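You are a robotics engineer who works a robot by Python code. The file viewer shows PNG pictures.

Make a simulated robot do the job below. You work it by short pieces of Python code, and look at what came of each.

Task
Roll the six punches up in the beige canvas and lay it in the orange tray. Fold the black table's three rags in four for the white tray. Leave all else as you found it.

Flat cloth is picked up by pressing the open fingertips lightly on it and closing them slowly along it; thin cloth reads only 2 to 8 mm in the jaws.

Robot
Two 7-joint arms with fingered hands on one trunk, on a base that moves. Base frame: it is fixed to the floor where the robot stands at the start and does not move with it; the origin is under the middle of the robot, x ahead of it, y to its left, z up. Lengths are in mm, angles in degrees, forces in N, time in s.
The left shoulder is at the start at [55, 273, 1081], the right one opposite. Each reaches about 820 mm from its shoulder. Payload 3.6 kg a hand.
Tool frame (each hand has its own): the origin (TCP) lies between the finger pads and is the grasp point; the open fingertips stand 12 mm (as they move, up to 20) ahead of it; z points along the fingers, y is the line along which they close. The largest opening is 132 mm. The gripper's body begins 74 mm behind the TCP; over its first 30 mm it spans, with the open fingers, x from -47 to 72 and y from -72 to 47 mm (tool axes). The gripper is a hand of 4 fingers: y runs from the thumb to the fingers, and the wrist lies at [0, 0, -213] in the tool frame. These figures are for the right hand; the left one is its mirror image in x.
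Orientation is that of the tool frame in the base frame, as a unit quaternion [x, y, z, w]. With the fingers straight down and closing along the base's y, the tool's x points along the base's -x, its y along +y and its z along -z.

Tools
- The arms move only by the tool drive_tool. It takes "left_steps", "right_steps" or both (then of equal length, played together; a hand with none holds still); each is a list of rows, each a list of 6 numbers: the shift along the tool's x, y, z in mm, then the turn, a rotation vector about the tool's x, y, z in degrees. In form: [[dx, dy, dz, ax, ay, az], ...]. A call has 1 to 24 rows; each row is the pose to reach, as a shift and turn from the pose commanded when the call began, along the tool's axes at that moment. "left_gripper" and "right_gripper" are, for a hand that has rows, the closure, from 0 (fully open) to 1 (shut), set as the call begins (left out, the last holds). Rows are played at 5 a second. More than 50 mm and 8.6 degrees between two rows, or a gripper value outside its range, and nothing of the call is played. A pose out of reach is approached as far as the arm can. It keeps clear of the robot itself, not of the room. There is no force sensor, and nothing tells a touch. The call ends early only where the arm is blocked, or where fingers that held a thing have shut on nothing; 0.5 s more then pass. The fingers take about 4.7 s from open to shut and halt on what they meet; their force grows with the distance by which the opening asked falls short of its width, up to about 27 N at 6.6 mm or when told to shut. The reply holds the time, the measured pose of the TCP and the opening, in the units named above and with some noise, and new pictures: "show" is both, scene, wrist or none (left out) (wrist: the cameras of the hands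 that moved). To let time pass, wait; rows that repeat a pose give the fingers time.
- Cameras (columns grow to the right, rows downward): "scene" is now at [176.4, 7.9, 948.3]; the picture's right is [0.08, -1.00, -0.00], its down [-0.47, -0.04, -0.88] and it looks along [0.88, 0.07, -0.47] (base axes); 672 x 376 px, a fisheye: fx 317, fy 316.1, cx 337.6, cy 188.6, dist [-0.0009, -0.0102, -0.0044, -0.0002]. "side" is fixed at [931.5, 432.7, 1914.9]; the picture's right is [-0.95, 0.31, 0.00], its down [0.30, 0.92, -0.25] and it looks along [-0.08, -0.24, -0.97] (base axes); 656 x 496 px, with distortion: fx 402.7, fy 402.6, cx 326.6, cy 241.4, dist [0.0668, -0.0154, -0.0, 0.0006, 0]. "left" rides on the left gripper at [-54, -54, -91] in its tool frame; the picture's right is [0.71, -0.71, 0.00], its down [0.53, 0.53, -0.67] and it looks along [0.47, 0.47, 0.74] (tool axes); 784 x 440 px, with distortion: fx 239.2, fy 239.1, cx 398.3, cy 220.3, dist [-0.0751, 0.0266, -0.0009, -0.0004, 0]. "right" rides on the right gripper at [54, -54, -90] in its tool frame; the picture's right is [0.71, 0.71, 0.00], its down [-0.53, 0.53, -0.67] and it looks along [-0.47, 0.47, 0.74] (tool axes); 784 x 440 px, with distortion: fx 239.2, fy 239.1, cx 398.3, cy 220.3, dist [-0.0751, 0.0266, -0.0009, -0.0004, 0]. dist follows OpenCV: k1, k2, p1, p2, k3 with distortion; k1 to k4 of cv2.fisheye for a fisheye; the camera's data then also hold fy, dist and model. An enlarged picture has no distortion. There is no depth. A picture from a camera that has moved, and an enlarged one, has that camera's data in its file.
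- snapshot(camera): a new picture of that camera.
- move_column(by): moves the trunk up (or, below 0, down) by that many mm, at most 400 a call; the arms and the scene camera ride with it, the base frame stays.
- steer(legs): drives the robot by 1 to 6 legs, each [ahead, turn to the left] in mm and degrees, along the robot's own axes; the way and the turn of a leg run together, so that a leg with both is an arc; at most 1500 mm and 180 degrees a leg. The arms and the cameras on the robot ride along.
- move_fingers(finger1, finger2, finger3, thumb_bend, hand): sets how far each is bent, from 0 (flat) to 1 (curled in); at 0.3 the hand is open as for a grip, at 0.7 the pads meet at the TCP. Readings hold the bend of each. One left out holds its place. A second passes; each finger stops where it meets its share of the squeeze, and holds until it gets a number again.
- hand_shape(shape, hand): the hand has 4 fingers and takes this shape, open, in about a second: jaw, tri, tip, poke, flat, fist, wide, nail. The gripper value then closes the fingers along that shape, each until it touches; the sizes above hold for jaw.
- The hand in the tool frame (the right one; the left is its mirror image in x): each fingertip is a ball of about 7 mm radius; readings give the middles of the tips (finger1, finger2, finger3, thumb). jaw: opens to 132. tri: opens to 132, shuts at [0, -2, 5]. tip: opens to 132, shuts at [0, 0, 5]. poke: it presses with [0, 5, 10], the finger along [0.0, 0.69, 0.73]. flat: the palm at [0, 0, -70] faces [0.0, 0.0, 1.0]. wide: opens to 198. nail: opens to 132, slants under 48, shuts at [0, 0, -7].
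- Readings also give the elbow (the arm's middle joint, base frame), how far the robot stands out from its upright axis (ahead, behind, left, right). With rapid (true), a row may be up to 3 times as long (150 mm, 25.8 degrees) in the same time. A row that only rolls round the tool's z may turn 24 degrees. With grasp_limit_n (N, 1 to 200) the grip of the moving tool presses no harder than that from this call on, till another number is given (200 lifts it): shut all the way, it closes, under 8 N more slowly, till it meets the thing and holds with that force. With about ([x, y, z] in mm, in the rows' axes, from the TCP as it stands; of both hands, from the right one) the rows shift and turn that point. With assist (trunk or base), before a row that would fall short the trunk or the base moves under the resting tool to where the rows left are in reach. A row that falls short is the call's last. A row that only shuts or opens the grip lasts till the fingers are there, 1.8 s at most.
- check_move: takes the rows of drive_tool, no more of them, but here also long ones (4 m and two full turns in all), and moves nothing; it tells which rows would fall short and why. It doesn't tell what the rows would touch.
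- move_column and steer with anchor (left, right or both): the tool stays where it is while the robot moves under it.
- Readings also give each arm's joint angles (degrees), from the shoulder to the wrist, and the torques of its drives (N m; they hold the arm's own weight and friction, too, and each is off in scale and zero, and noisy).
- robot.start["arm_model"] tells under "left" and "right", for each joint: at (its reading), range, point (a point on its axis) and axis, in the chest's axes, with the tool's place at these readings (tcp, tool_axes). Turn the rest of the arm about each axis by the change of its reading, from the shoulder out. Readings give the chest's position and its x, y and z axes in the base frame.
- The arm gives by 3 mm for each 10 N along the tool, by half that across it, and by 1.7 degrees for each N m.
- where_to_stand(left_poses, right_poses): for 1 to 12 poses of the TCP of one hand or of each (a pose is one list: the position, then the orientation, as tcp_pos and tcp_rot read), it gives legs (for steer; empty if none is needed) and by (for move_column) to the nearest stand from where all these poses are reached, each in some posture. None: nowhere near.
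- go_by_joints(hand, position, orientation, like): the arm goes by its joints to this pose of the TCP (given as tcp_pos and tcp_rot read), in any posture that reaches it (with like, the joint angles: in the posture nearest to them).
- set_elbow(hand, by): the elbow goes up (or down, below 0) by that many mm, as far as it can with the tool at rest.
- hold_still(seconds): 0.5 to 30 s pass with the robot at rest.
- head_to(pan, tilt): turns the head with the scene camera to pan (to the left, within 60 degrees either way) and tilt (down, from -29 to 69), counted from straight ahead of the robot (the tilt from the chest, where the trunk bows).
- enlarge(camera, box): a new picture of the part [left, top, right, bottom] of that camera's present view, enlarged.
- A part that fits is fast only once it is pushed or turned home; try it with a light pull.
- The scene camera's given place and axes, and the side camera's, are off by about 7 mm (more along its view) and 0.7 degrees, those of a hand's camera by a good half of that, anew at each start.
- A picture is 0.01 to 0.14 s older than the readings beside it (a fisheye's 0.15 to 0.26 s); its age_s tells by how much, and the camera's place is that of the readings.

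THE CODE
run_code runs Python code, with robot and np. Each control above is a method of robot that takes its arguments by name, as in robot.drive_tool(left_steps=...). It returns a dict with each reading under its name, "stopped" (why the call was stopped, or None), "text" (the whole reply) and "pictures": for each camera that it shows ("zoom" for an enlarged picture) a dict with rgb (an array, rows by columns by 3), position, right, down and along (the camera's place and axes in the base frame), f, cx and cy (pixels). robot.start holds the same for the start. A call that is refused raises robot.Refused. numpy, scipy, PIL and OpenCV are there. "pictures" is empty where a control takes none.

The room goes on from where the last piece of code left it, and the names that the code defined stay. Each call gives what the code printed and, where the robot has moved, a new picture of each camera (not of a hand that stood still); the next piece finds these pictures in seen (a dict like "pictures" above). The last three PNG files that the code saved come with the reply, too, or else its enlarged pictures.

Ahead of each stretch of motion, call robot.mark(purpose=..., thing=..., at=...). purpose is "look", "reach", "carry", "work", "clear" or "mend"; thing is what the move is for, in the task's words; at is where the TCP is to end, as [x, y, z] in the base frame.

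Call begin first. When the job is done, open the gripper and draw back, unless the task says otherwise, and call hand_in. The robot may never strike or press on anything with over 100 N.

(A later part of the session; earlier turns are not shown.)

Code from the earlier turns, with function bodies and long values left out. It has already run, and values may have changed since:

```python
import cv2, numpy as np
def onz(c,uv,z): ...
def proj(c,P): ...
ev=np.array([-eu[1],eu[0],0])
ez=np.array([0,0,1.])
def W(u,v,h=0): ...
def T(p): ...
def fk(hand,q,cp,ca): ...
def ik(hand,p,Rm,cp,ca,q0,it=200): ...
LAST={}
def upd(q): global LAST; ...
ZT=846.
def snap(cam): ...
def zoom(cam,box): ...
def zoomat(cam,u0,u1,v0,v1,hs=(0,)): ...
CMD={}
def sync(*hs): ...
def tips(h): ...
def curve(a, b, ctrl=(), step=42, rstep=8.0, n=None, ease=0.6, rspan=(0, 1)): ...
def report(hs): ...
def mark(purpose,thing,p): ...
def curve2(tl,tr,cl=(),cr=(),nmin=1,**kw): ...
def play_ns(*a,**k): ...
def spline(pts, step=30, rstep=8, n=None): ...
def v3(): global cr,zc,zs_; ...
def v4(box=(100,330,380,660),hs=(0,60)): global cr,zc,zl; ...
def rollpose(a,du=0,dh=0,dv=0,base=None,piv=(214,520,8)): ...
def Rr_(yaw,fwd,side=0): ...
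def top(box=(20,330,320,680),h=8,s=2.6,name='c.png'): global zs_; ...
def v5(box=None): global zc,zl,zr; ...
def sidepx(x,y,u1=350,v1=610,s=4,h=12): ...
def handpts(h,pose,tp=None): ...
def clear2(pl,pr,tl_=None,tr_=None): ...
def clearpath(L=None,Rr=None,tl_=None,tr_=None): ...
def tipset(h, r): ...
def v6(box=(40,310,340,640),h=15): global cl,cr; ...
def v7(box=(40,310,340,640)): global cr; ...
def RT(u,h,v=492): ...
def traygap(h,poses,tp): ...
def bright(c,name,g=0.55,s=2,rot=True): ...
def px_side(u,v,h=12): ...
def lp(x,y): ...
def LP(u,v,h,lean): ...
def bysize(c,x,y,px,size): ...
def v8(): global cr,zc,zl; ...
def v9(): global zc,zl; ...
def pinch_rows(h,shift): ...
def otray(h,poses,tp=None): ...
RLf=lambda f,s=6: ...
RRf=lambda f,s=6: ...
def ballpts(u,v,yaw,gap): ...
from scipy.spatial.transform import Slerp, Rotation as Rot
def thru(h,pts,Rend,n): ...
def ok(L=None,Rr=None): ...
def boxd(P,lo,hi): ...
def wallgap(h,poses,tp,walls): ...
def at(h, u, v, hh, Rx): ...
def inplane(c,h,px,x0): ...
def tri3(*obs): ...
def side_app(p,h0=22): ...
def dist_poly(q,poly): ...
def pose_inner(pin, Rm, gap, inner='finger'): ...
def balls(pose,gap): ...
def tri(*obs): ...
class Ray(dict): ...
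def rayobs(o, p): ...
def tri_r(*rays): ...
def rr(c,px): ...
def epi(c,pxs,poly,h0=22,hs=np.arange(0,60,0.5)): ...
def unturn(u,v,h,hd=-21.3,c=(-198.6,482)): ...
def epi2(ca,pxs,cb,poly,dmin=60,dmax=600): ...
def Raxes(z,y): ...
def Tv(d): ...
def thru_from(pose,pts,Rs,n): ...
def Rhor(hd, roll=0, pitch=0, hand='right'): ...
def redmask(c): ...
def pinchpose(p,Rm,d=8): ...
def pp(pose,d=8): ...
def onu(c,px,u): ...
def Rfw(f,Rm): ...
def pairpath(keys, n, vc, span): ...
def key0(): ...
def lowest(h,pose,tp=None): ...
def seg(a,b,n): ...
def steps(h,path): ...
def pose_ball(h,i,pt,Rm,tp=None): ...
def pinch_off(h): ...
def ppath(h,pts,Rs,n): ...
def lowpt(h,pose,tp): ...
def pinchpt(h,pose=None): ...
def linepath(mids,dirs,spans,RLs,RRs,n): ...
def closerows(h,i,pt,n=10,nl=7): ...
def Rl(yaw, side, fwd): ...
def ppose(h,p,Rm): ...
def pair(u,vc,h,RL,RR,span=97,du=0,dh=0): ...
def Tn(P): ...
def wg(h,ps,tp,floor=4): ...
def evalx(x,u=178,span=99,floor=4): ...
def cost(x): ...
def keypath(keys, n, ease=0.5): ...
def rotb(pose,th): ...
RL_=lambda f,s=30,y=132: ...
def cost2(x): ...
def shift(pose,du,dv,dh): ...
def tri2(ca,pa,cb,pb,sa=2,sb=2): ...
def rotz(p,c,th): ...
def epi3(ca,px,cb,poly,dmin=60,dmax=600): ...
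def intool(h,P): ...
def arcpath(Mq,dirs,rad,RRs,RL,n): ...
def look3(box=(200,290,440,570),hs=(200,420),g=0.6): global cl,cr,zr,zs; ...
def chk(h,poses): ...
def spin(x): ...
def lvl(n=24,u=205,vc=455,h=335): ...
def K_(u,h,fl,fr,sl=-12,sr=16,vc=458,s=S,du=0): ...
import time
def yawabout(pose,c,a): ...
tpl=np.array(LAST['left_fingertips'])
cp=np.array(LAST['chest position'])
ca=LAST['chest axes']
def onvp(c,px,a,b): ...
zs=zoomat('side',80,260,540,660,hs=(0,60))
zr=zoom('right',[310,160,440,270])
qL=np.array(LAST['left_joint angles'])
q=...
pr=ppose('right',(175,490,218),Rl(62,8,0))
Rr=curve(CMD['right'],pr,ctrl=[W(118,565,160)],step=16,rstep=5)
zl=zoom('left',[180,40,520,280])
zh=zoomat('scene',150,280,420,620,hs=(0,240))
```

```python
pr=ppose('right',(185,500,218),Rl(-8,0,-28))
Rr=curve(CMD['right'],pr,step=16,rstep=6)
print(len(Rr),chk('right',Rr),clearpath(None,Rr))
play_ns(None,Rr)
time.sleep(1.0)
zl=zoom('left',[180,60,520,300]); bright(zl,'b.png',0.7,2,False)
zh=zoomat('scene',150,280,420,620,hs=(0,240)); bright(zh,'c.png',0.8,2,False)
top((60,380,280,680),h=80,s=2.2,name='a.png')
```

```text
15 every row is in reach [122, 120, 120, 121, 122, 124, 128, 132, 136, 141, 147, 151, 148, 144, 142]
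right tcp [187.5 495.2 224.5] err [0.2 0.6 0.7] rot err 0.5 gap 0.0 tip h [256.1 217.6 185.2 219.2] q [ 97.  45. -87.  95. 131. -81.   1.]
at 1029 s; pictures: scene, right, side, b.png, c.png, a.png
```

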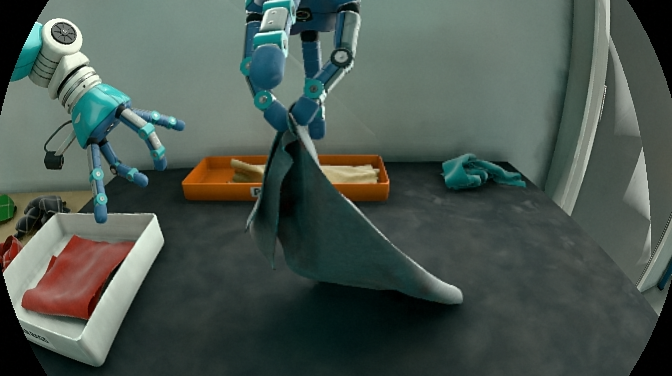

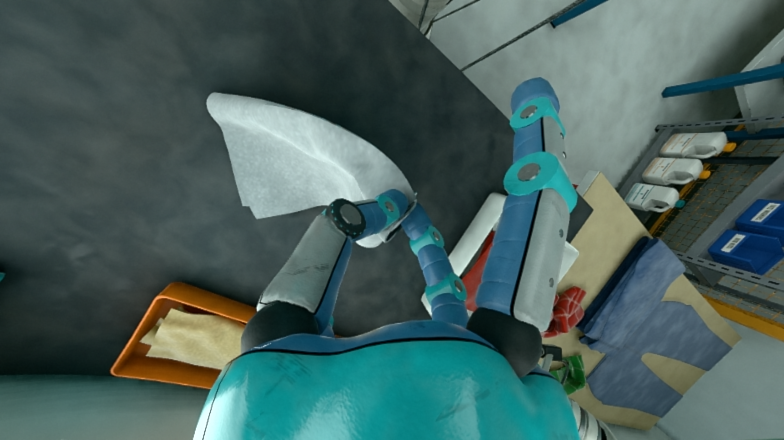

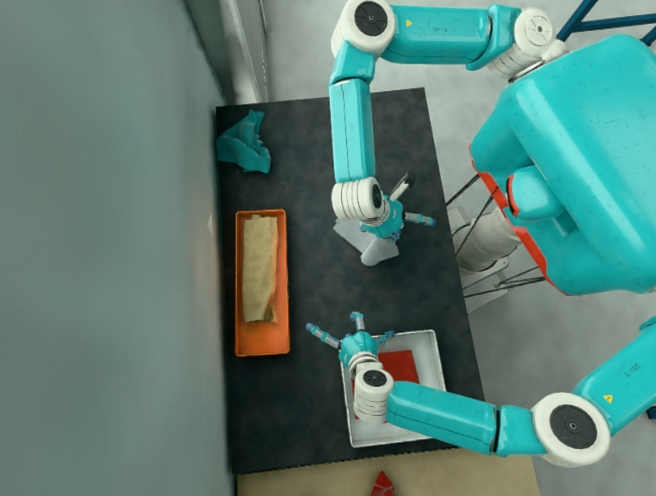

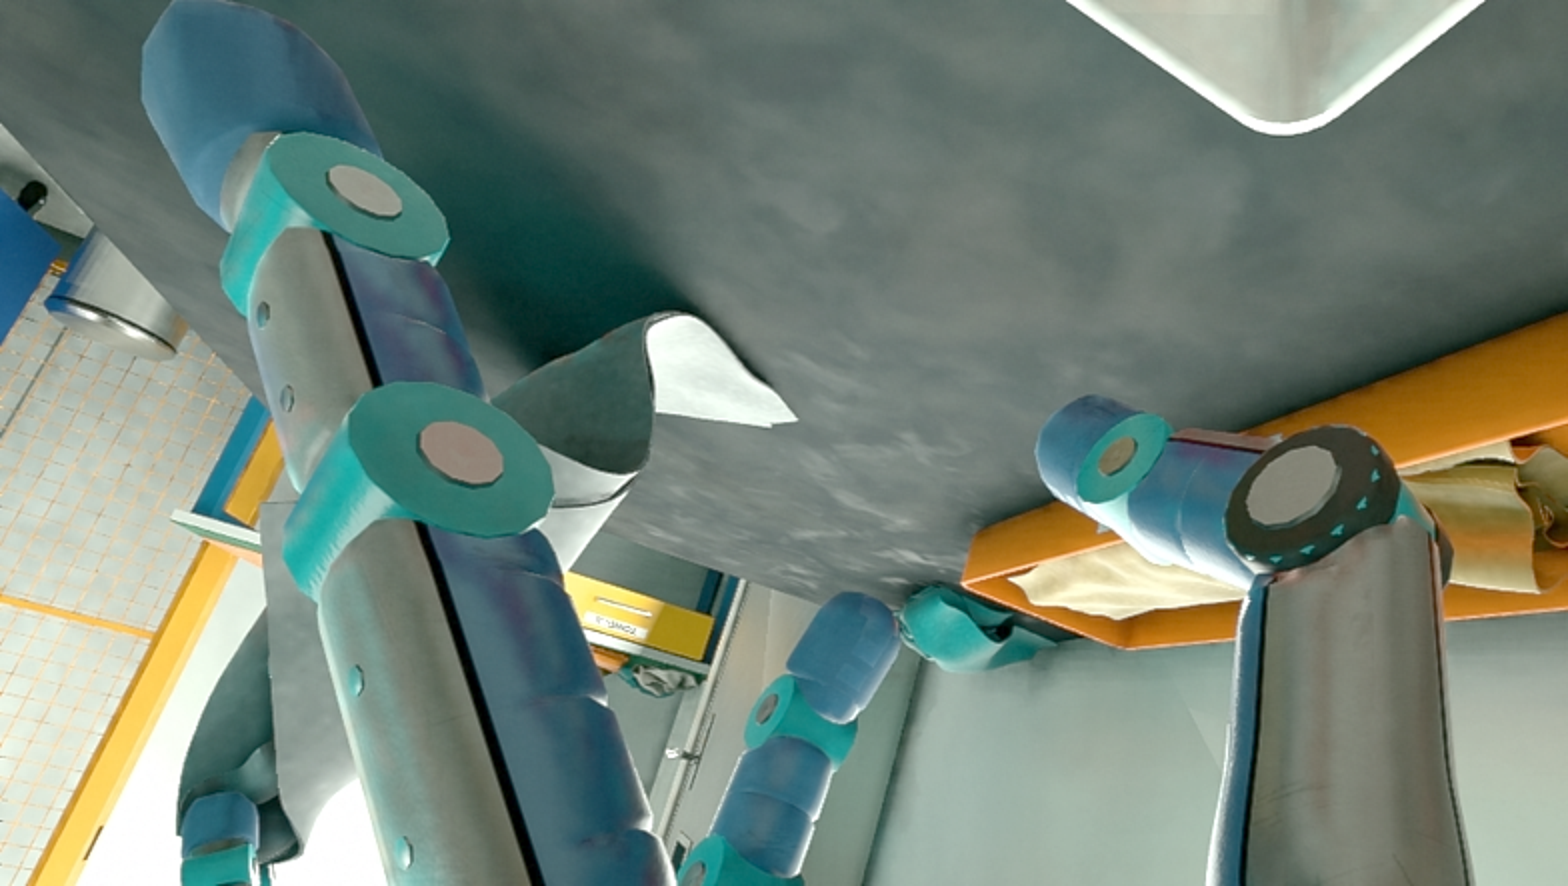

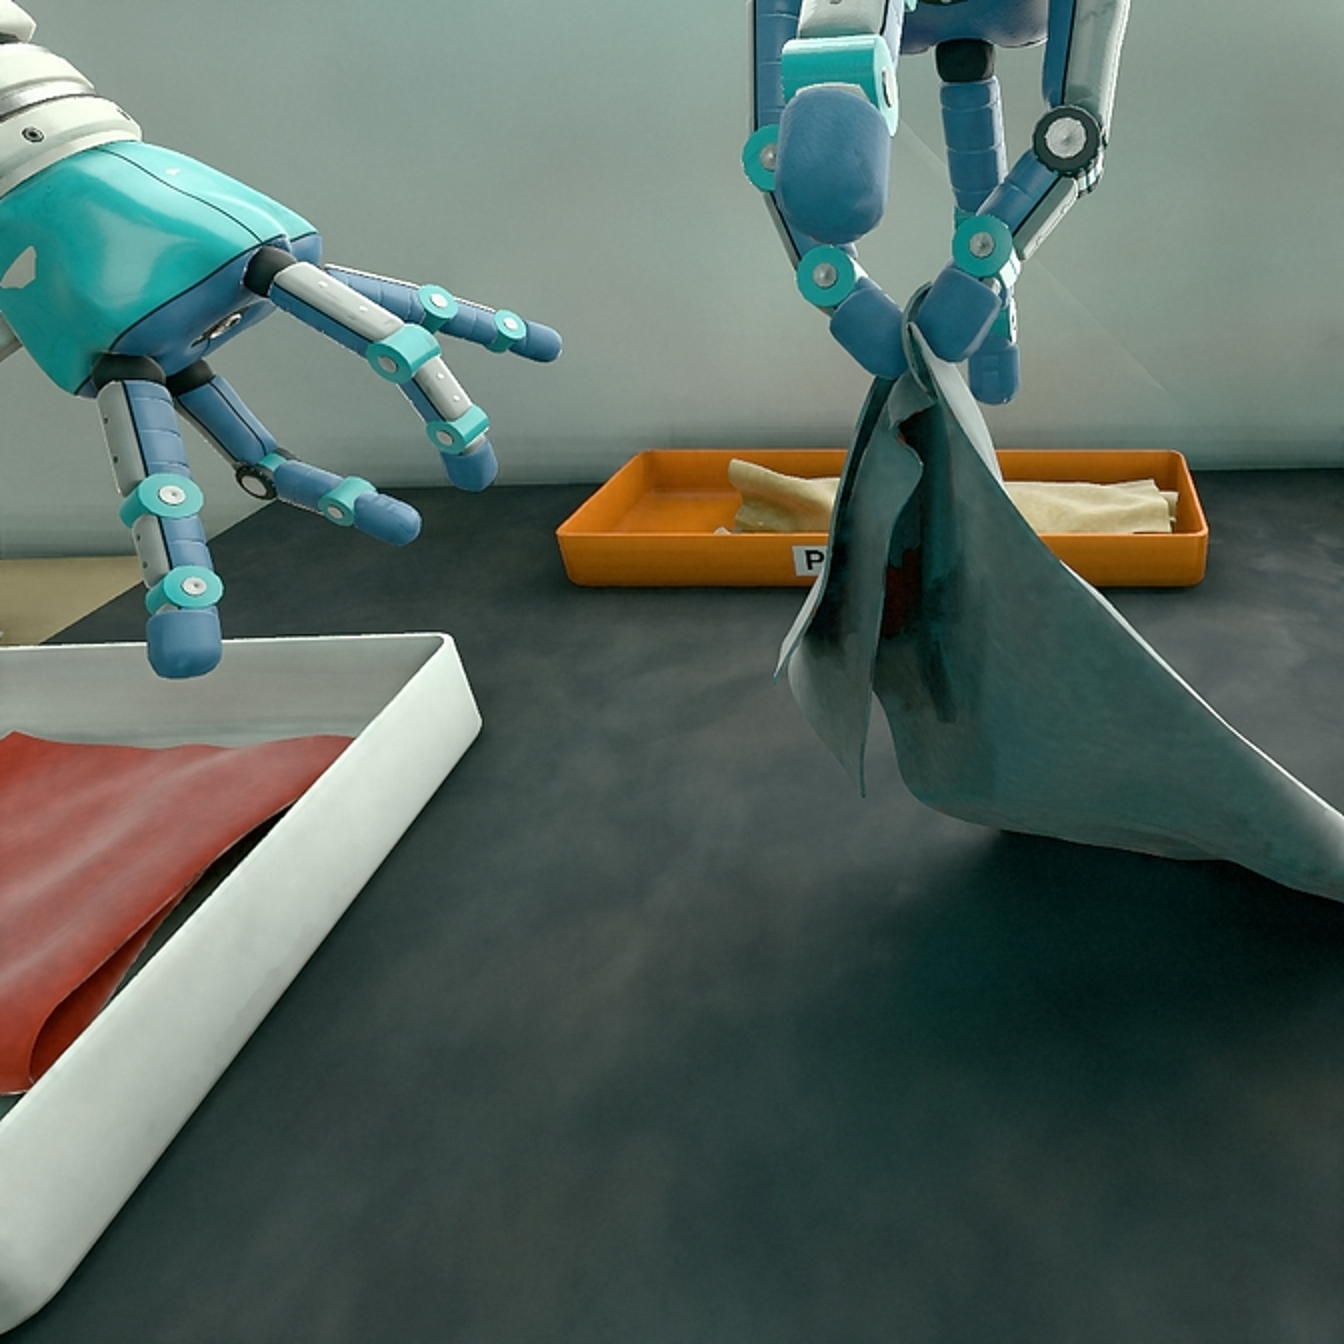

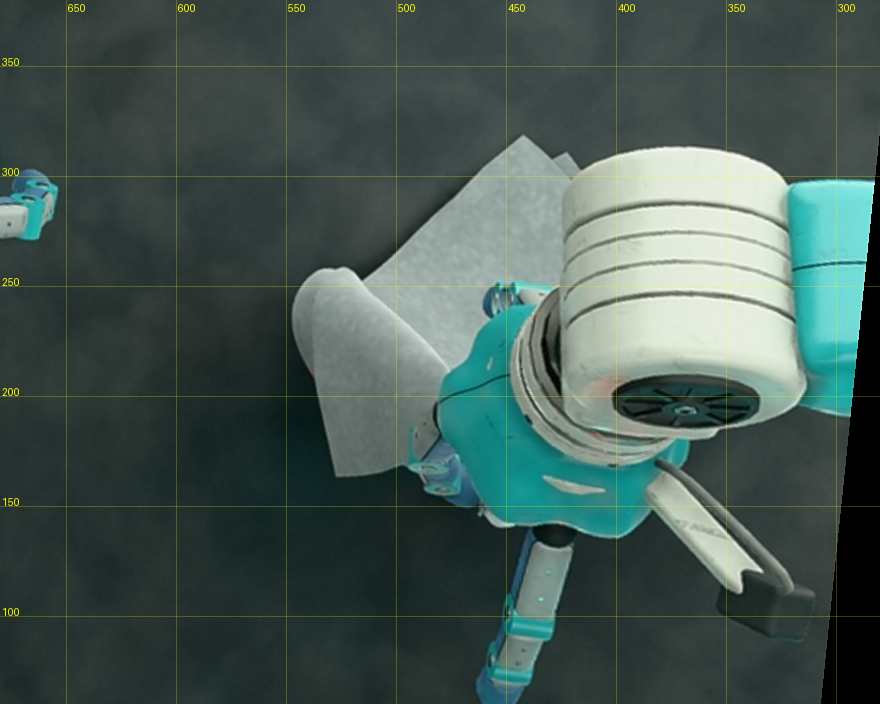

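```python
Rn=Rot.from_rotvec(np.radians(-62)*ez)*Rl(-8,0,-20)
pr=ppose('right',(295,450,335),Rn)
Rr=curve(CMD['right'],pr,ctrl=[W(235,470,320)],step=16,rstep=5,rspan=(0.3,1))
print(len(Rr),chk('right',Rr),clearpath(None,Rr))
mark('work','grey rag',pr[0])
play_ns(None,Rr)
time.sleep(1.5)
upd(robot.head_to(pan=-18,tilt=12)); sync('left','right')
zh=zoomat('scene',240,350,380,540,hs=(30,350)); bright(zh,'c.png',0.8,2,False)
top((180,420,330,600),h=220,s=3,name='a.png')
cL=snap('left');bright(cL,'b.png',0.7,2,False)
```

```text
18 every row is in reach [145, 149, 155, 160, 164, 169, 175, 181, 188, 196, 204, 212, 218, 217, 217, 217, 217, 218]
right tcp [289.9 446.1 342.6] err [-0.2  0.   1.2] rot err 0.4 gap 0.0 tip h [364.7 335.5 312.4 338.2] q [112.  65. -92.  96. 132. -74.  49.]
at 1036 s; pictures: scene, right, side, c.png, a.png, b.png
```

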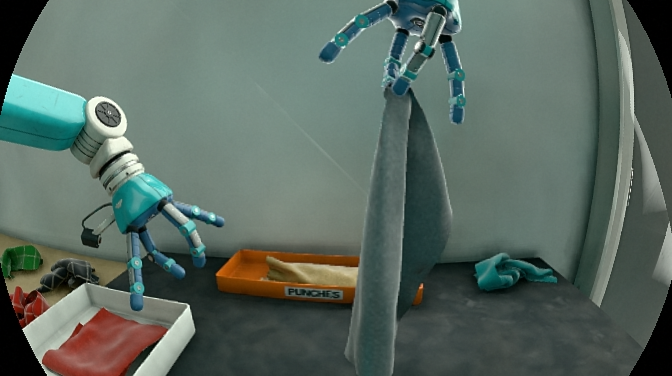

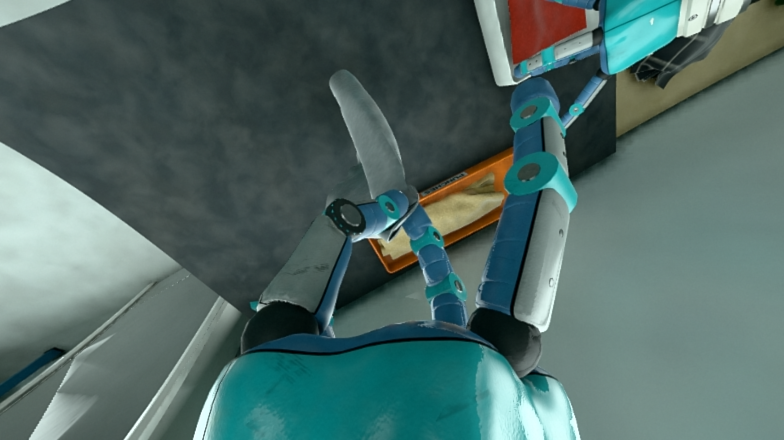

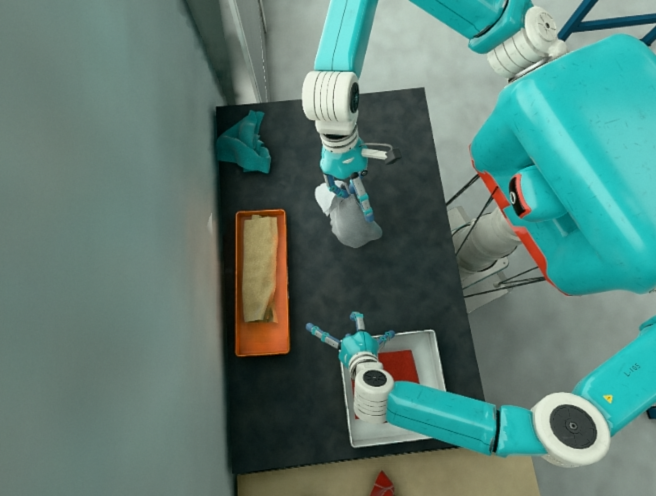

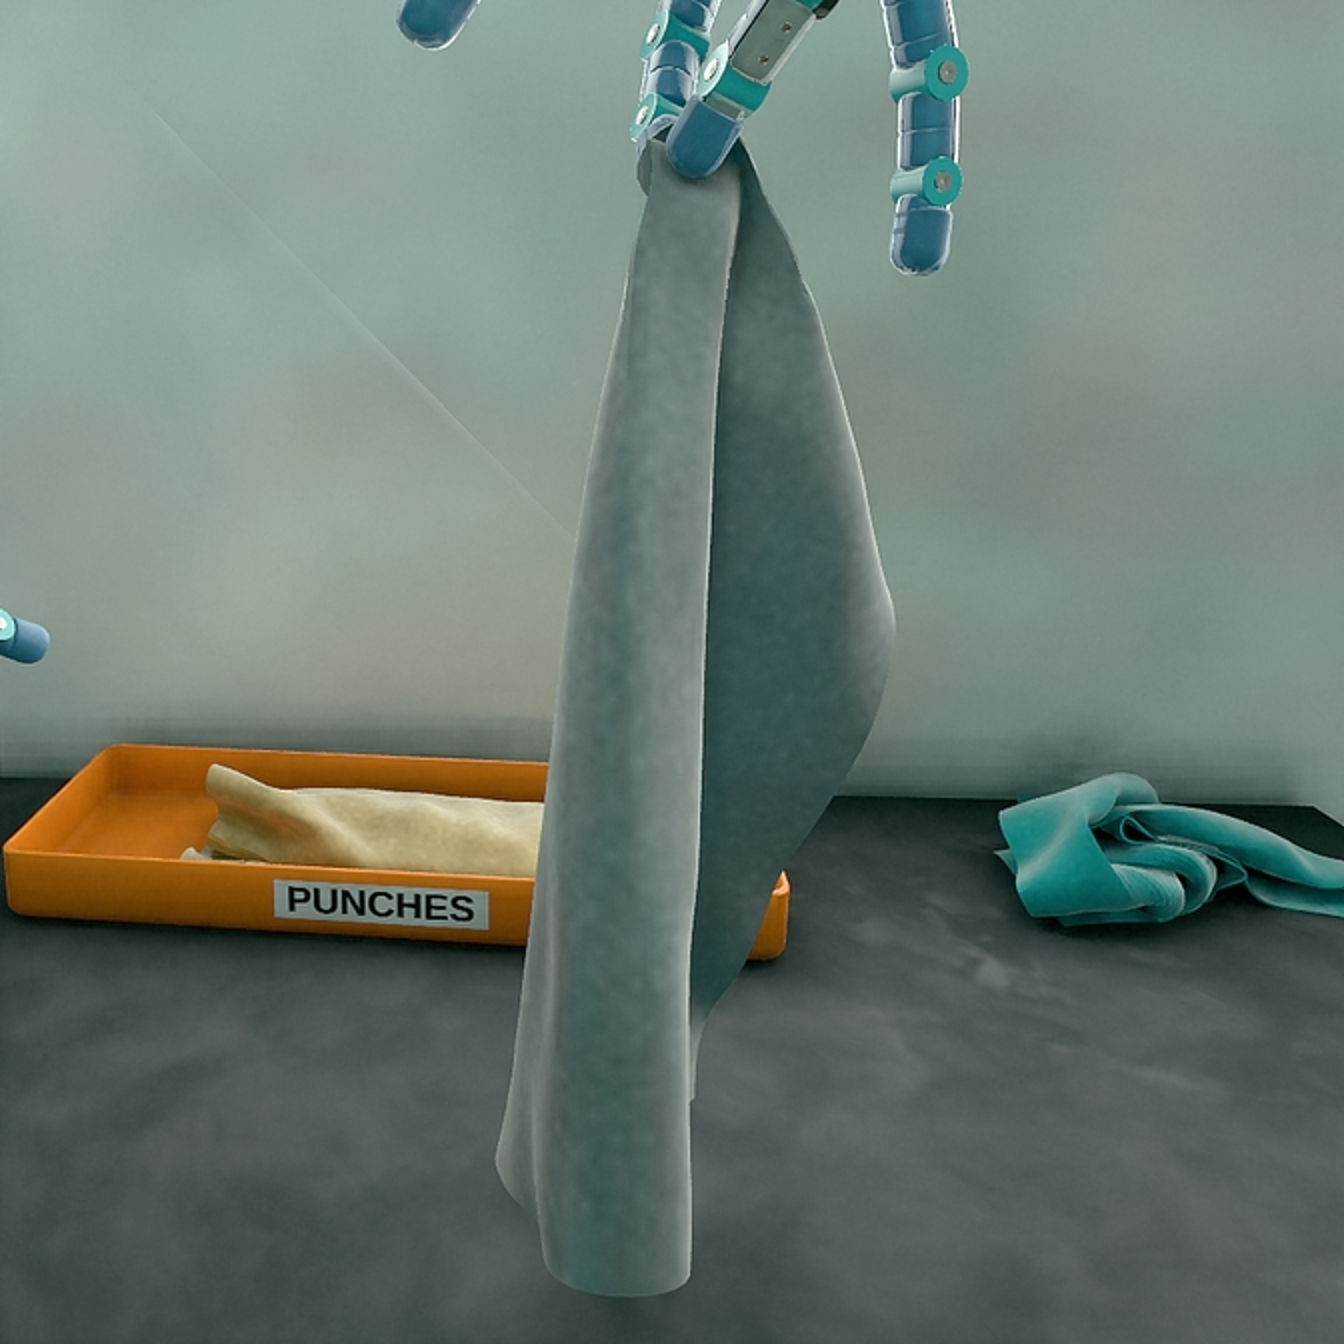

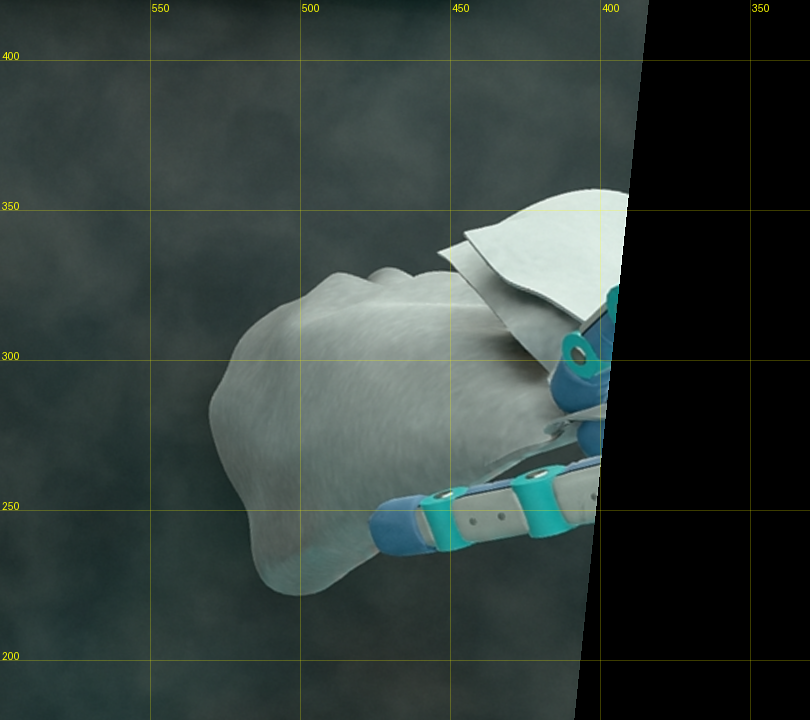

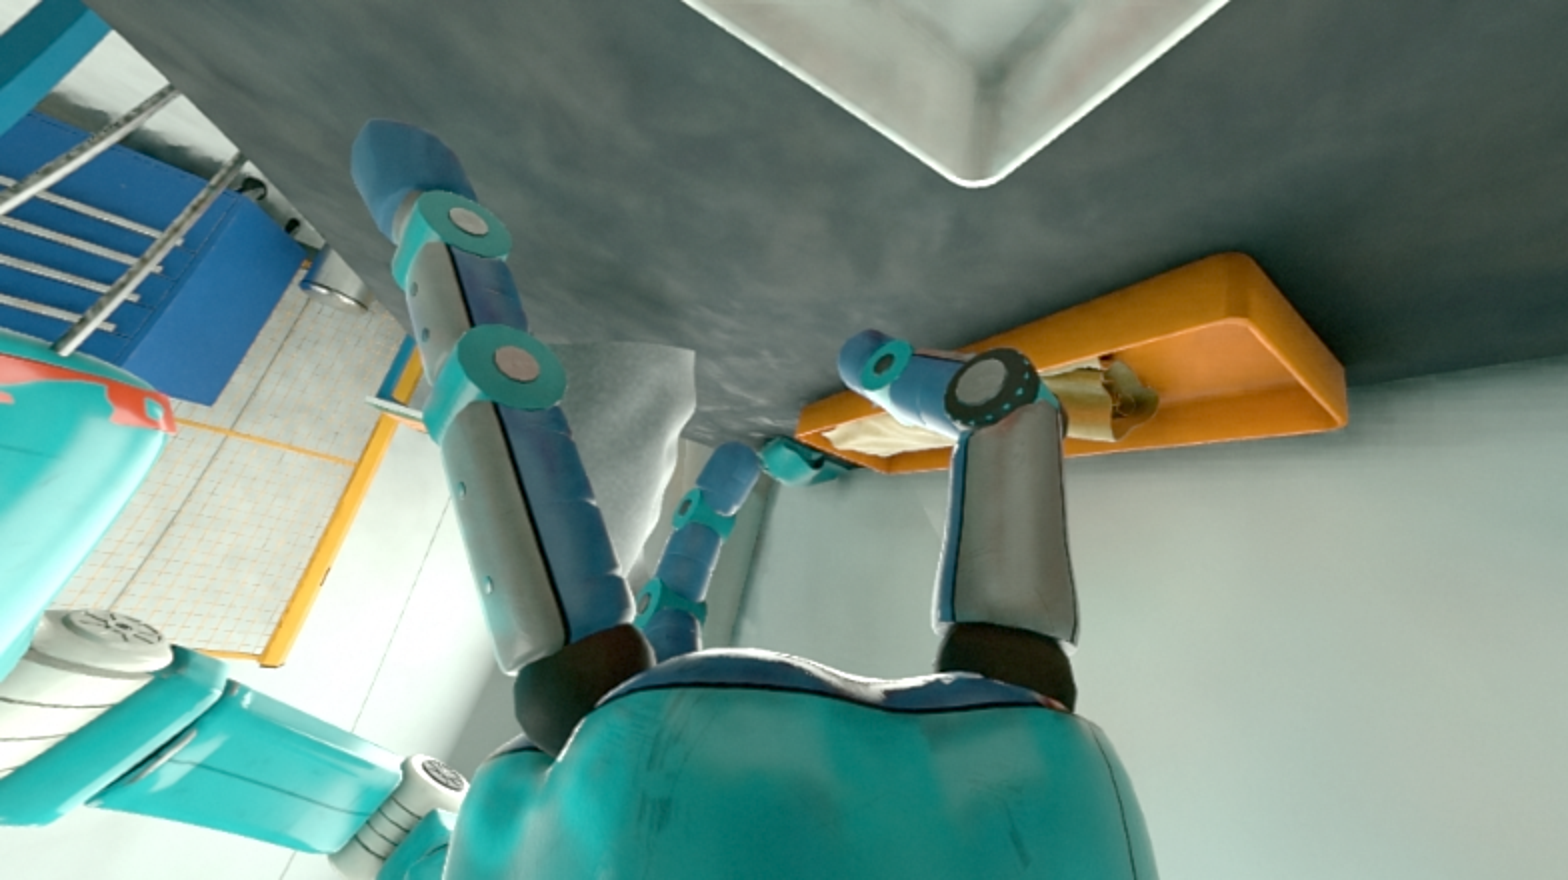

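```python
cp=np.array(LAST['chest position']);ca=LAST['chest axes'];qL=np.array(LAST['left_joint angles'])
Rg=Rhor(-74,0,-8,'left'); pg=W(322,590,215)
qg,e=ik('left',pg,Rg,cp,ca,np.array([70,35,-85,70,0,50,-20.])); print(qg.round(0),e,'elbow',T(fk('left',qg,cp,ca)[2][3]).round(0))
for s in np.linspace(0,1,11):
    q=qL+(qg-qL)*s; t,Rt,pts,_=fk('left',q,cp,ca); ps=(t,Rot.from_matrix(Rt)); Q=Tn(handpts('left',ps)[0])
    print(round(s,1),T(t).round(0),'clear',round(clear2(ps,CMD['right'])[0]),'tray',round(wg('left',ps,tpl,0)),'umax',Q[:,0].max().round(0),'vmin',Q[:,1].min().round(0),'hmin',Q[:,2].min().round(0))
```

```text
[ 66.  26. -74.  57.   7.  56. -26.] 0.08843028124933189 elbow [ -0. 875. 272.]
0.0 [304. 690. 137.] clear 218 tray 62 umax 396.0 vmin 665.0 hmin 120.0
0.1 [349. 712. 117.] clear 240 tray 33 umax 436.0 vmin 679.0 hmin 91.0
0.2 [391. 730. 114.] clear 241 tray 20 umax 469.0 vmin 692.0 hmin 72.0
0.3 [428. 739. 125.] clear 242 tray 20 umax 492.0 vmin 699.0 hmin 67.0
0.4 [455. 738. 147.] clear 244 tray 61 umax 501.0 vmin 698.0 hmin 74.0
0.5 [469. 726. 174.] clear 247 tray 80 umax 497.0 vmin 688.0 hmin 92.0
0.6 [467. 703. 201.] clear 245 tray 96 umax 481.0 vmin 670.0 hmin 112.0
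0.7 [450. 673. 222.] clear 217 tray 104 umax 467.0 vmin 648.0 hmin 131.0
0.8 [418. 641. 232.] clear 181 tray 104 umax 439.0 vmin 621.0 hmin 141.0
0.9 [374. 612. 230.] clear 146 tray 94 umax 405.0 vmin 595.0 hmin 139.0
1.0 [322. 590. 215.] clear 108 tray 77 umax 363.0 vmin 578.0 hmin 123.0
at 1036 s; pictures: none, as the robot has not moved
```

```python
mark('reach','grey rag',W(340,445,220))
L=curve(CMD['left'],shift(CMD['left'],5,-5,75),step=30)
play_ns(L,None)
qL=np.array(LAST['left_joint angles'])
r=upd(robot.go_by_joints(hand='left',position=[float(x) for x in pg],orientation=[float(x) for x in Rg.as_quat()],like=[float(x) for x in qg]))
CMD['left']=(pg,Rg); report(['left'])
cL=snap('left');bright(cL,'b.png',0.7,2,False)
zl=zoom('left',[300,110,520,290]);bright(zl,'c.png',0.7,2,False)
zs=zoomat('side',280,390,390,520,hs=(150,260)); bright(zs,'a.png',0.8,2,False)
```

```text
left tcp [309.3 686.2 210.6] err [-0.8  0.3  0.6] rot err 0.0 gap 36.8 tip h [197.9 220.  236.8 193.7] q [ 94.  34. -92.  58. 141. -67. -95.]
left tcp [321.7 589.5 214.4] err [-0.3 -0.5 -0.6] rot err 0.3 gap 36.8 tip h [122.6 215.3 308.  214.7] q [ 66.  26. -73.  58.   7.  55. -25.]
at 1041 s; pictures: scene, left, side, b.png, c.png, a.png
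```

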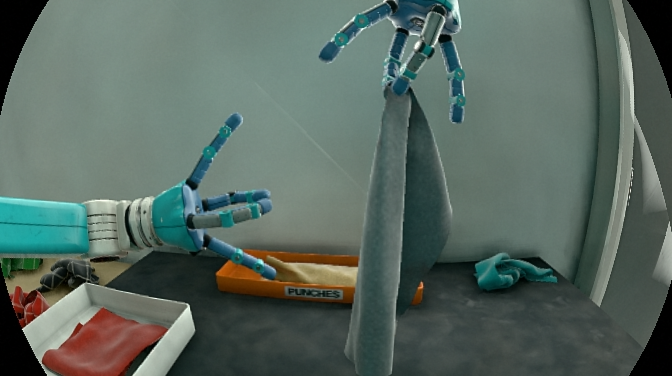

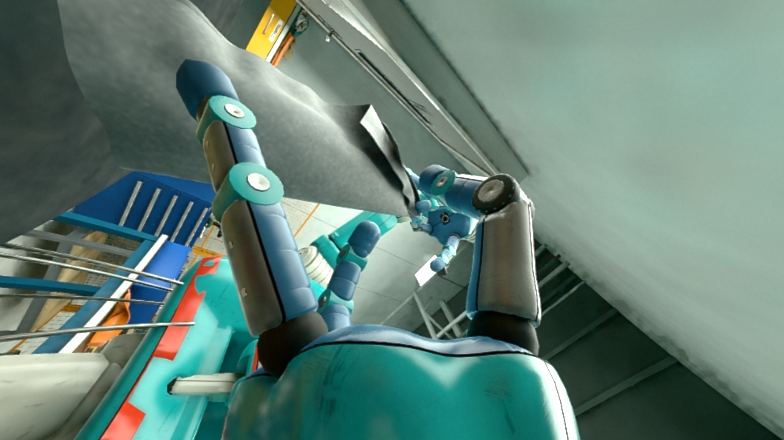

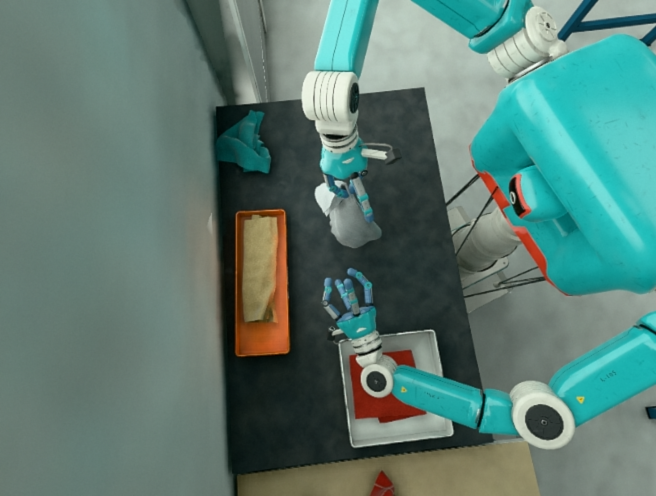

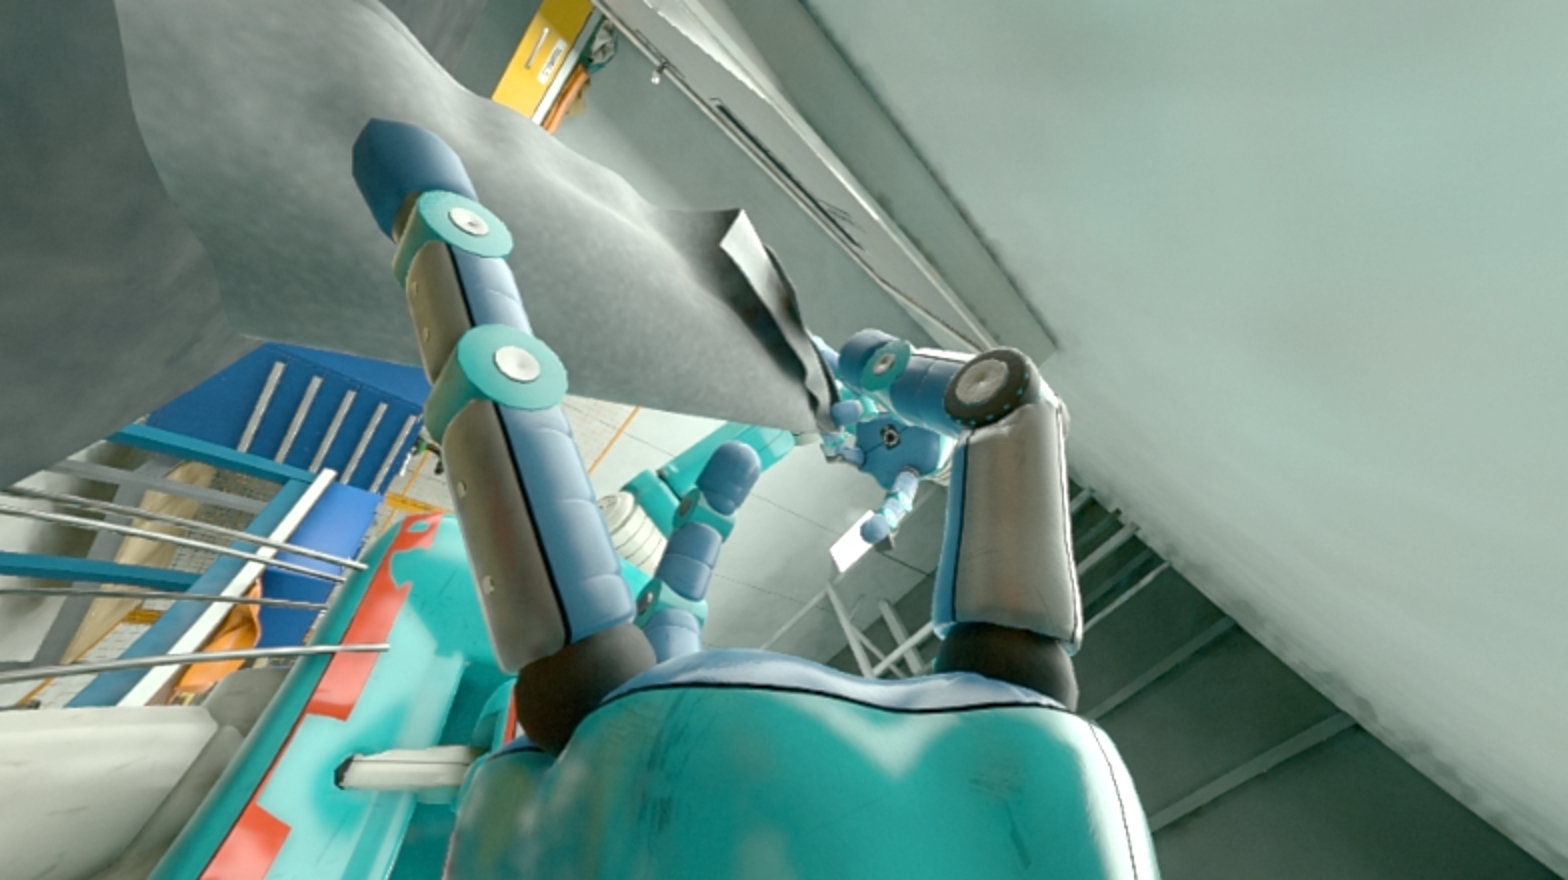

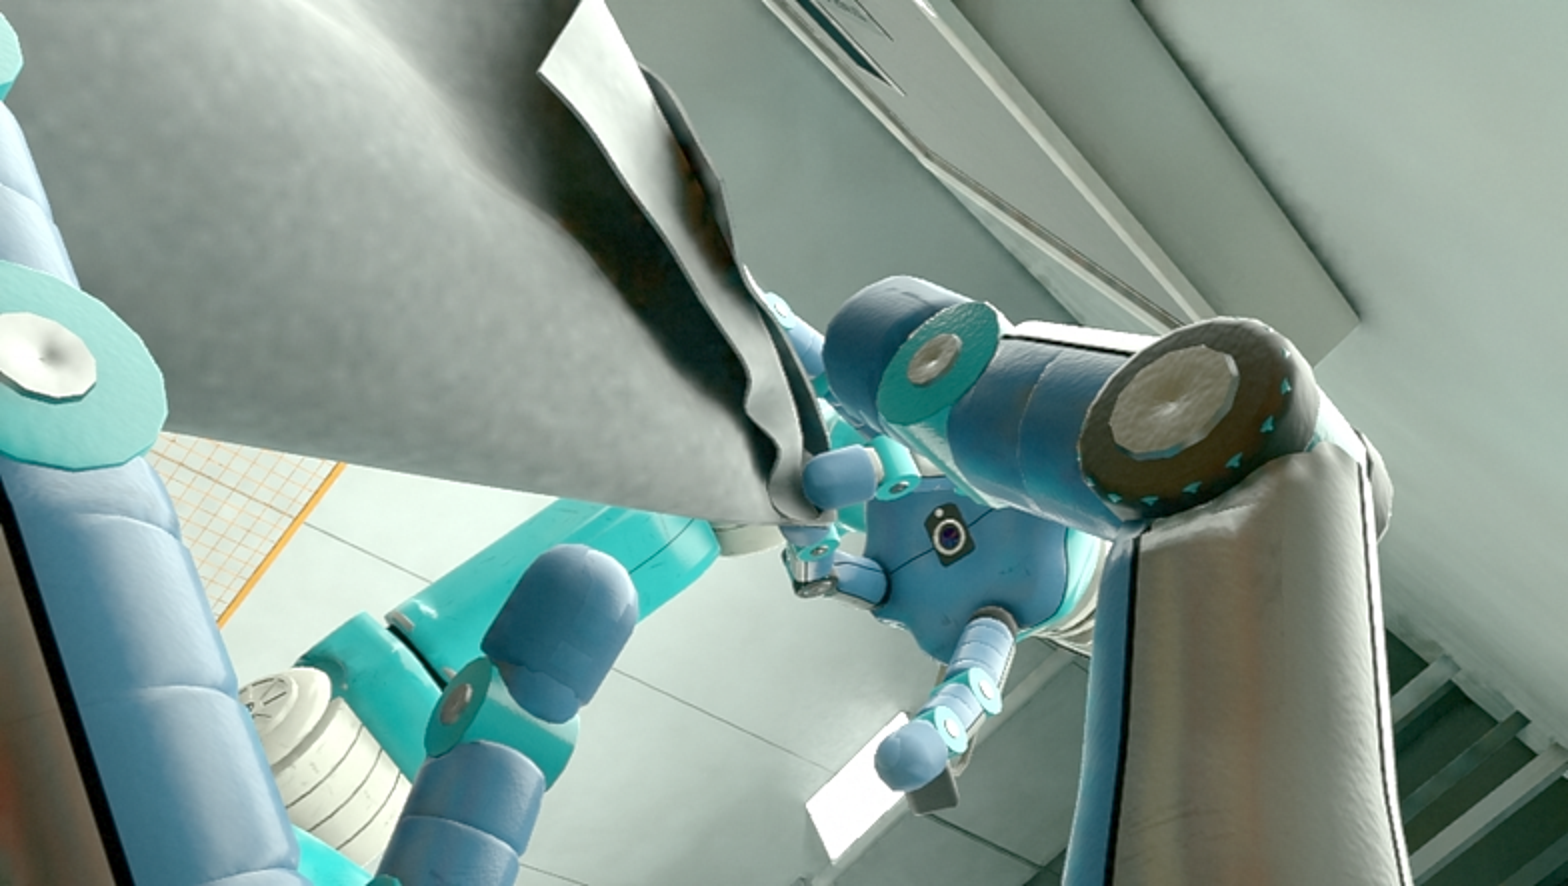

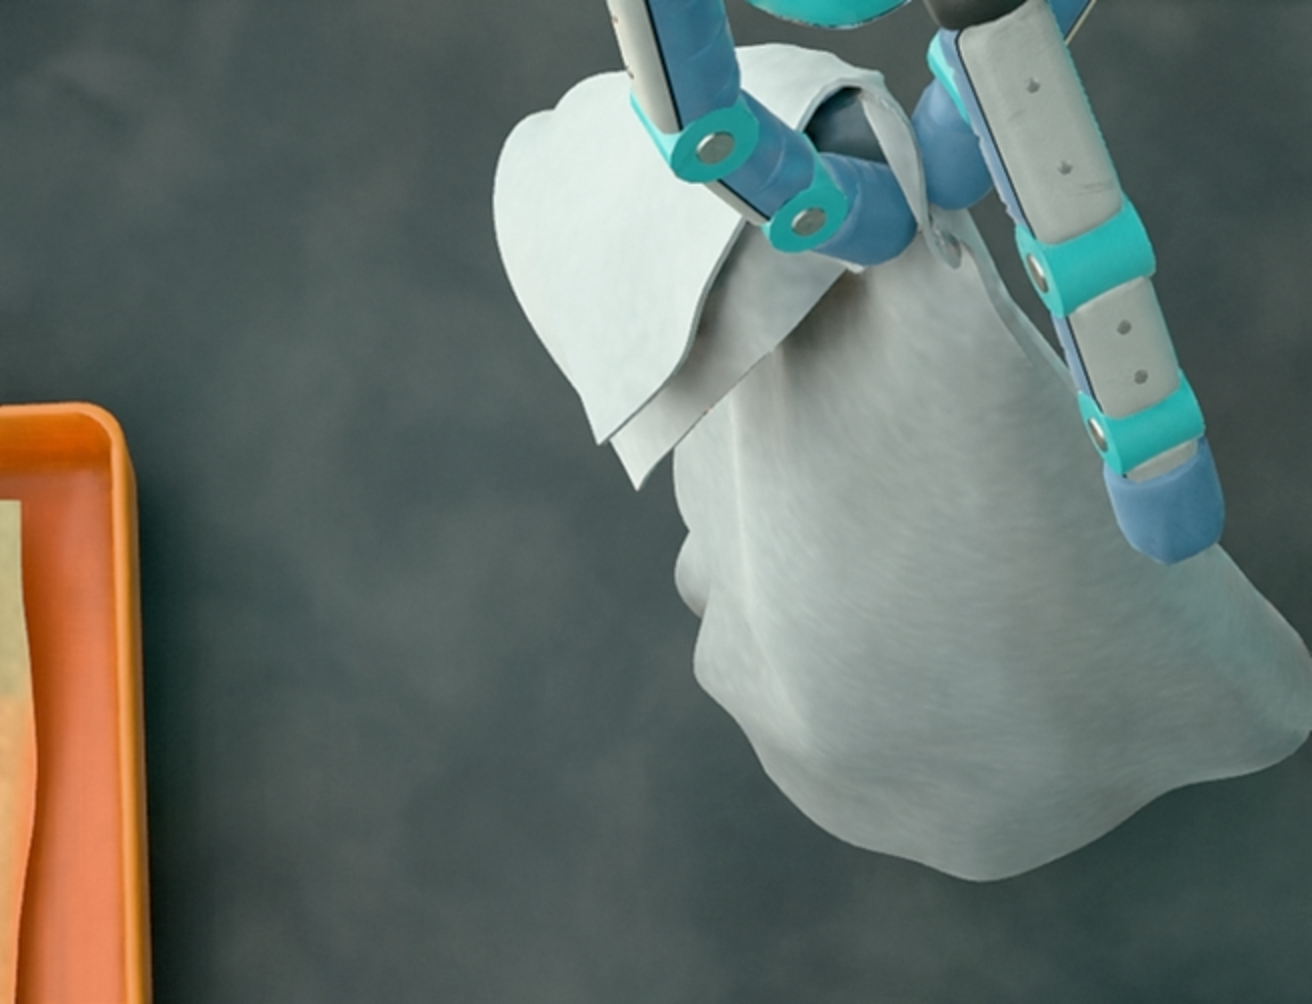

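```python
zl=zoom('left',[320,85,440,225]);bright(zl,'c.png',0.55,2,False)
print(zl['rgb'].shape)
print('bot',tri2(cL,(722,244),zs,(637,490)))
# line of the top corner in the left picture
o,d=rr(zs,(598/2,444/2))
for hh in range(200,265,8):
    P=o+d*((ZT+hh-o[2])/d[2]); print(T(P).round(0),(proj(zl,P)*2).round(0))
print(T(np.array(cL['position'])))
```

```text
(443, 784, 3)
bot (array([336.1, 451. , 209.3]), [0.9, 0.9])
[343. 439. 200.] [635. 142.]
[343. 441. 208.] [680. 181.]
[343. 444. 216.] [725. 218.]
[344. 447. 224.] [768. 255.]
[344. 449. 232.] [811. 291.]
[344. 452. 240.] [852. 326.]
[344. 454. 248.] [893. 360.]
[345. 457. 256.] [933. 394.]
[345. 460. 264.] [972. 427.]
[352.  685.3 145.5]
at 1041 s; pictures: c.png
```

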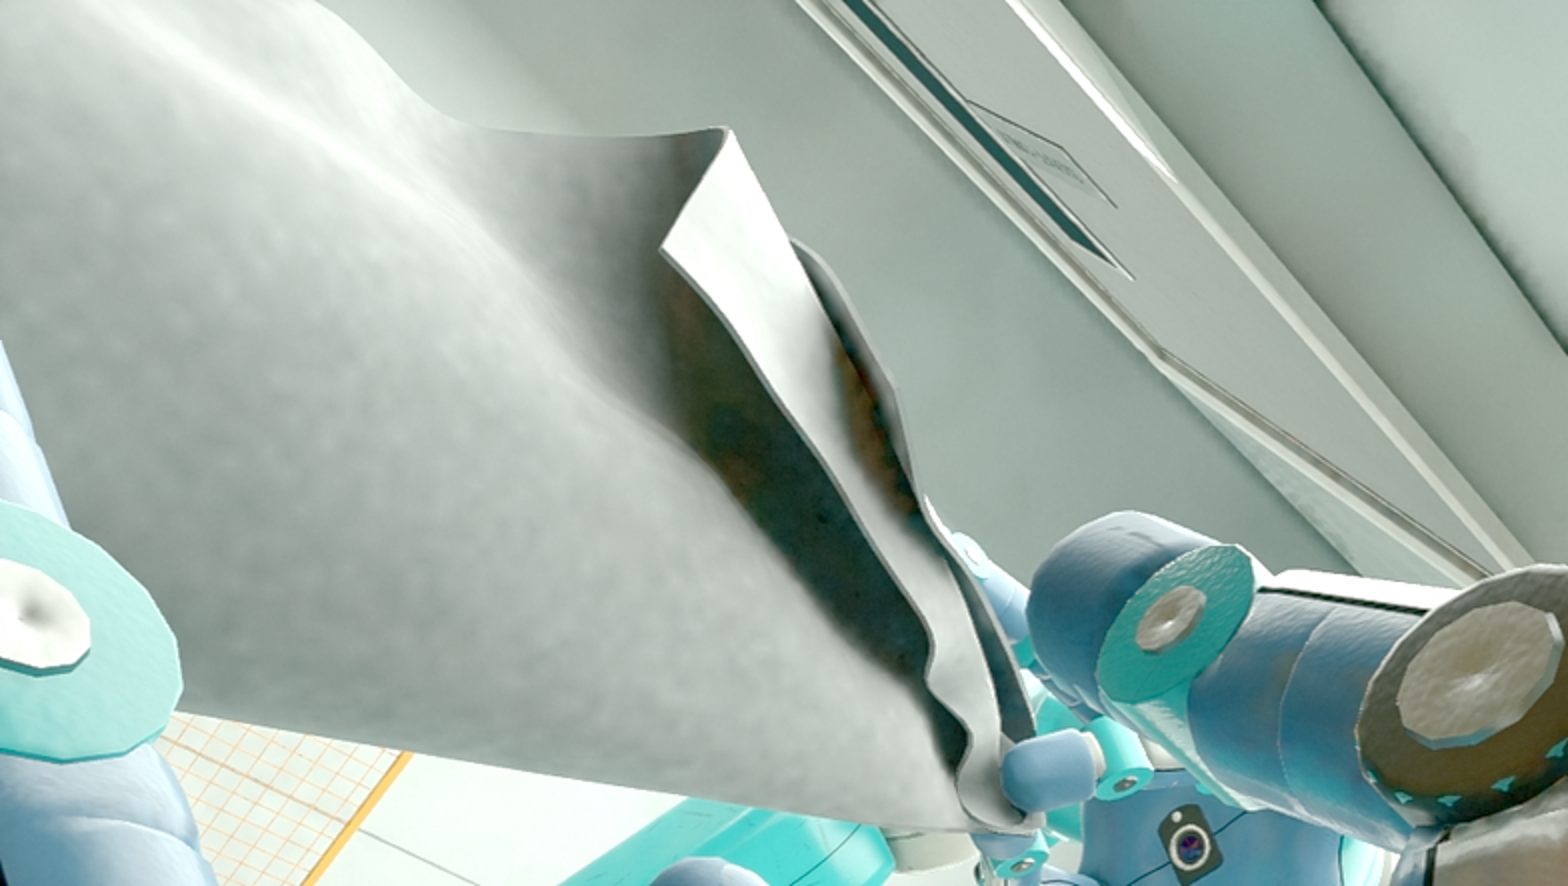

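```python
def sc(p,k=2): return [(a/k,b/k) for a,b in p]
print('bottom hem'); epi2(zs,sc([(637,490),(680,440),(730,390),(775,348),(820,300),(848,270)]),zl,sc([(662,248),(730,325),(790,420),(850,510),(900,585),(930,640),(928,685),(965,730),(958,780)]),700,1100)
print('top hem'); epi2(zs,sc([(598,444),(640,408),(680,370),(700,315),(720,265),(745,222),(805,130),(840,90)]),zl,sc([(897,385),(910,460),(930,510),(975,580),(1010,650),(1035,735)]),700,1100)
print('top long edge'); epi2(zs,sc([(598,444),(575,390),(530,320),(500,240)]),zl,sc([(897,385),(865,325),(825,265),(792,238)]),700,1100)
print('bottom long edge'); 
o,d=rr(zl,(730/2,128/2)); 
for t in (240,260,280,300): print(T(o+d*t).round(0),(proj(zs,o+d*t)*2).round(0))
print('body silhouette')
for px in [(690,450),(590,370),(780,560),(860,660)]:
    o,d=rr(zl,(px[0]/2,px[1]/2)); print(px,[T(o+d*((W(0,v,0)-o)@ev)/(d@ev)).round(0).tolist() for v in (440,455,470)])
print(T(tips('right')).round(0),pinchpt('right'))
```

```text
bottom hem
(318.5, 245.0) 9.7 [337.  451.1 209.5]
(340.0, 220.0) 0.2 [329.5 449.7 231.3]
(365.0, 195.0) 0.0 [321.5 450.3 257.4]
(387.5, 174.0) 0.2 [314.7 451.3 279.8]
(410.0, 150.0) 0.2 [307.6 448.8 294. ]
(424.0, 135.0) 0.4 [303.  446.2 299.6]
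top hem
(299.0, 222.0) 8.3 [344.5 455.4 250.9]
(320.0, 204.0) 0.3 [337.  452.3 258.6]
(340.0, 185.0) 0.1 [330.2 450.4 270.7]
(350.0, 157.5) 0.2 [326.6 445.4 282.7]
(360.0, 132.5) 0.1 [323.2 441.7 295.4]
(372.5, 111.0) 0.0 [319.1 439.  306.8]
(402.5, 65.0) 0.2 [309.6 432.8 328.2]
(420.0, 45.0) 0.2 [304.4 430.9 338.6]
top long edge
(299.0, 222.0) 0.2 [344.2 453.3 244.8]
(287.5, 195.0) 0.1 [347.  441.2 238.7]
(265.0, 160.0) 16.8 [353.4 427.9 239.5]
(250.0, 120.0) 27.6 [357.2 414.6 244.3]
bottom long edge
[354. 453. 206.] [545. 515.]
[354. 434. 211.] [533. 404.]
[354. 414. 216.] [521. 292.]
[354. 395. 221.] [509. 181.]
body silhouette
(690, 450) [[310.0, 440.0, 236.0], [313.0, 455.0, 230.0], [315.0, 470.0, 225.0]]
(590, 370) [[311.0, 440.0, 214.0], [313.0, 455.0, 210.0], [316.0, 470.0, 206.0]]
(780, 560) [[304.0, 440.0, 262.0], [307.0, 455.0, 255.0], [310.0, 470.0, 248.0]]
(860, 660) [[297.0, 440.0, 288.0], [301.0, 455.0, 280.0], [304.0, 470.0, 271.0]]
[[265. 515. 365.]
 [300. 452. 335.]
 [312. 380. 312.]
 [289. 448. 338.]] [293.9 449.7 336.6]
at 1041 s; pictures: none, as the robot has not moved
```

```python
Rc=CMD['right'][1]
print(Tv(Rc.apply([0,0,1])) if 'Tv' in globals() else '', Tv(Rc.apply([0,1,0])))
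Rn=Rc*Rot.from_rotvec([0,np.radians(18),0])
if Tv(Rn.apply([0,0,1]))[2]<Tv(Rc.apply([0,0,1]))[2]: Rn=Rc*Rot.from_rotvec([0,np.radians(-18),0])
y=Rn.apply([0,1,0]); ax=np.cross(y,ez); ax/=np.linalg.norm(ax)
Rn=Rot.from_rotvec(np.radians(20)*ax)*Rn
print(Tv(Rn.apply([0,0,1])),Tv(Rn.apply([0,1,0])))
pr=ppose('right',(240,450,345),Rn)
tl=(W(300,570,235),Rhor(-78,0,-18,'left'))
L,Rr=curve2(tl,pr,step=10,rstep=3.5)
print(len(L),ok(L,Rr),clearpath(L,Rr))
```

```text
[-0.2  0.3 -0.9] [ 0.9  0.3 -0. ]
[ 0.   0.7 -0.8] [0.9 0.3 0.3]
9 every row is in reach
left fingertips at the last pose, as now bent (base frame): [[830.0, 281.0, 992.0], [805.0, 299.0, 1083.0], [830.0, 343.0, 1169.0], [855.0, 299.0, 1083.0]]
right fingertips at the last pose, as now bent (base frame): [[719.0, 254.0, 1235.0], [753.0, 201.0, 1192.0], [765.0, 140.0, 1146.0], [742.0, 197.0, 1191.0]]
 [111, 114, 118, 122, 126, 130, 134, 138, 141]
at 1041 s; pictures: scene, side
```

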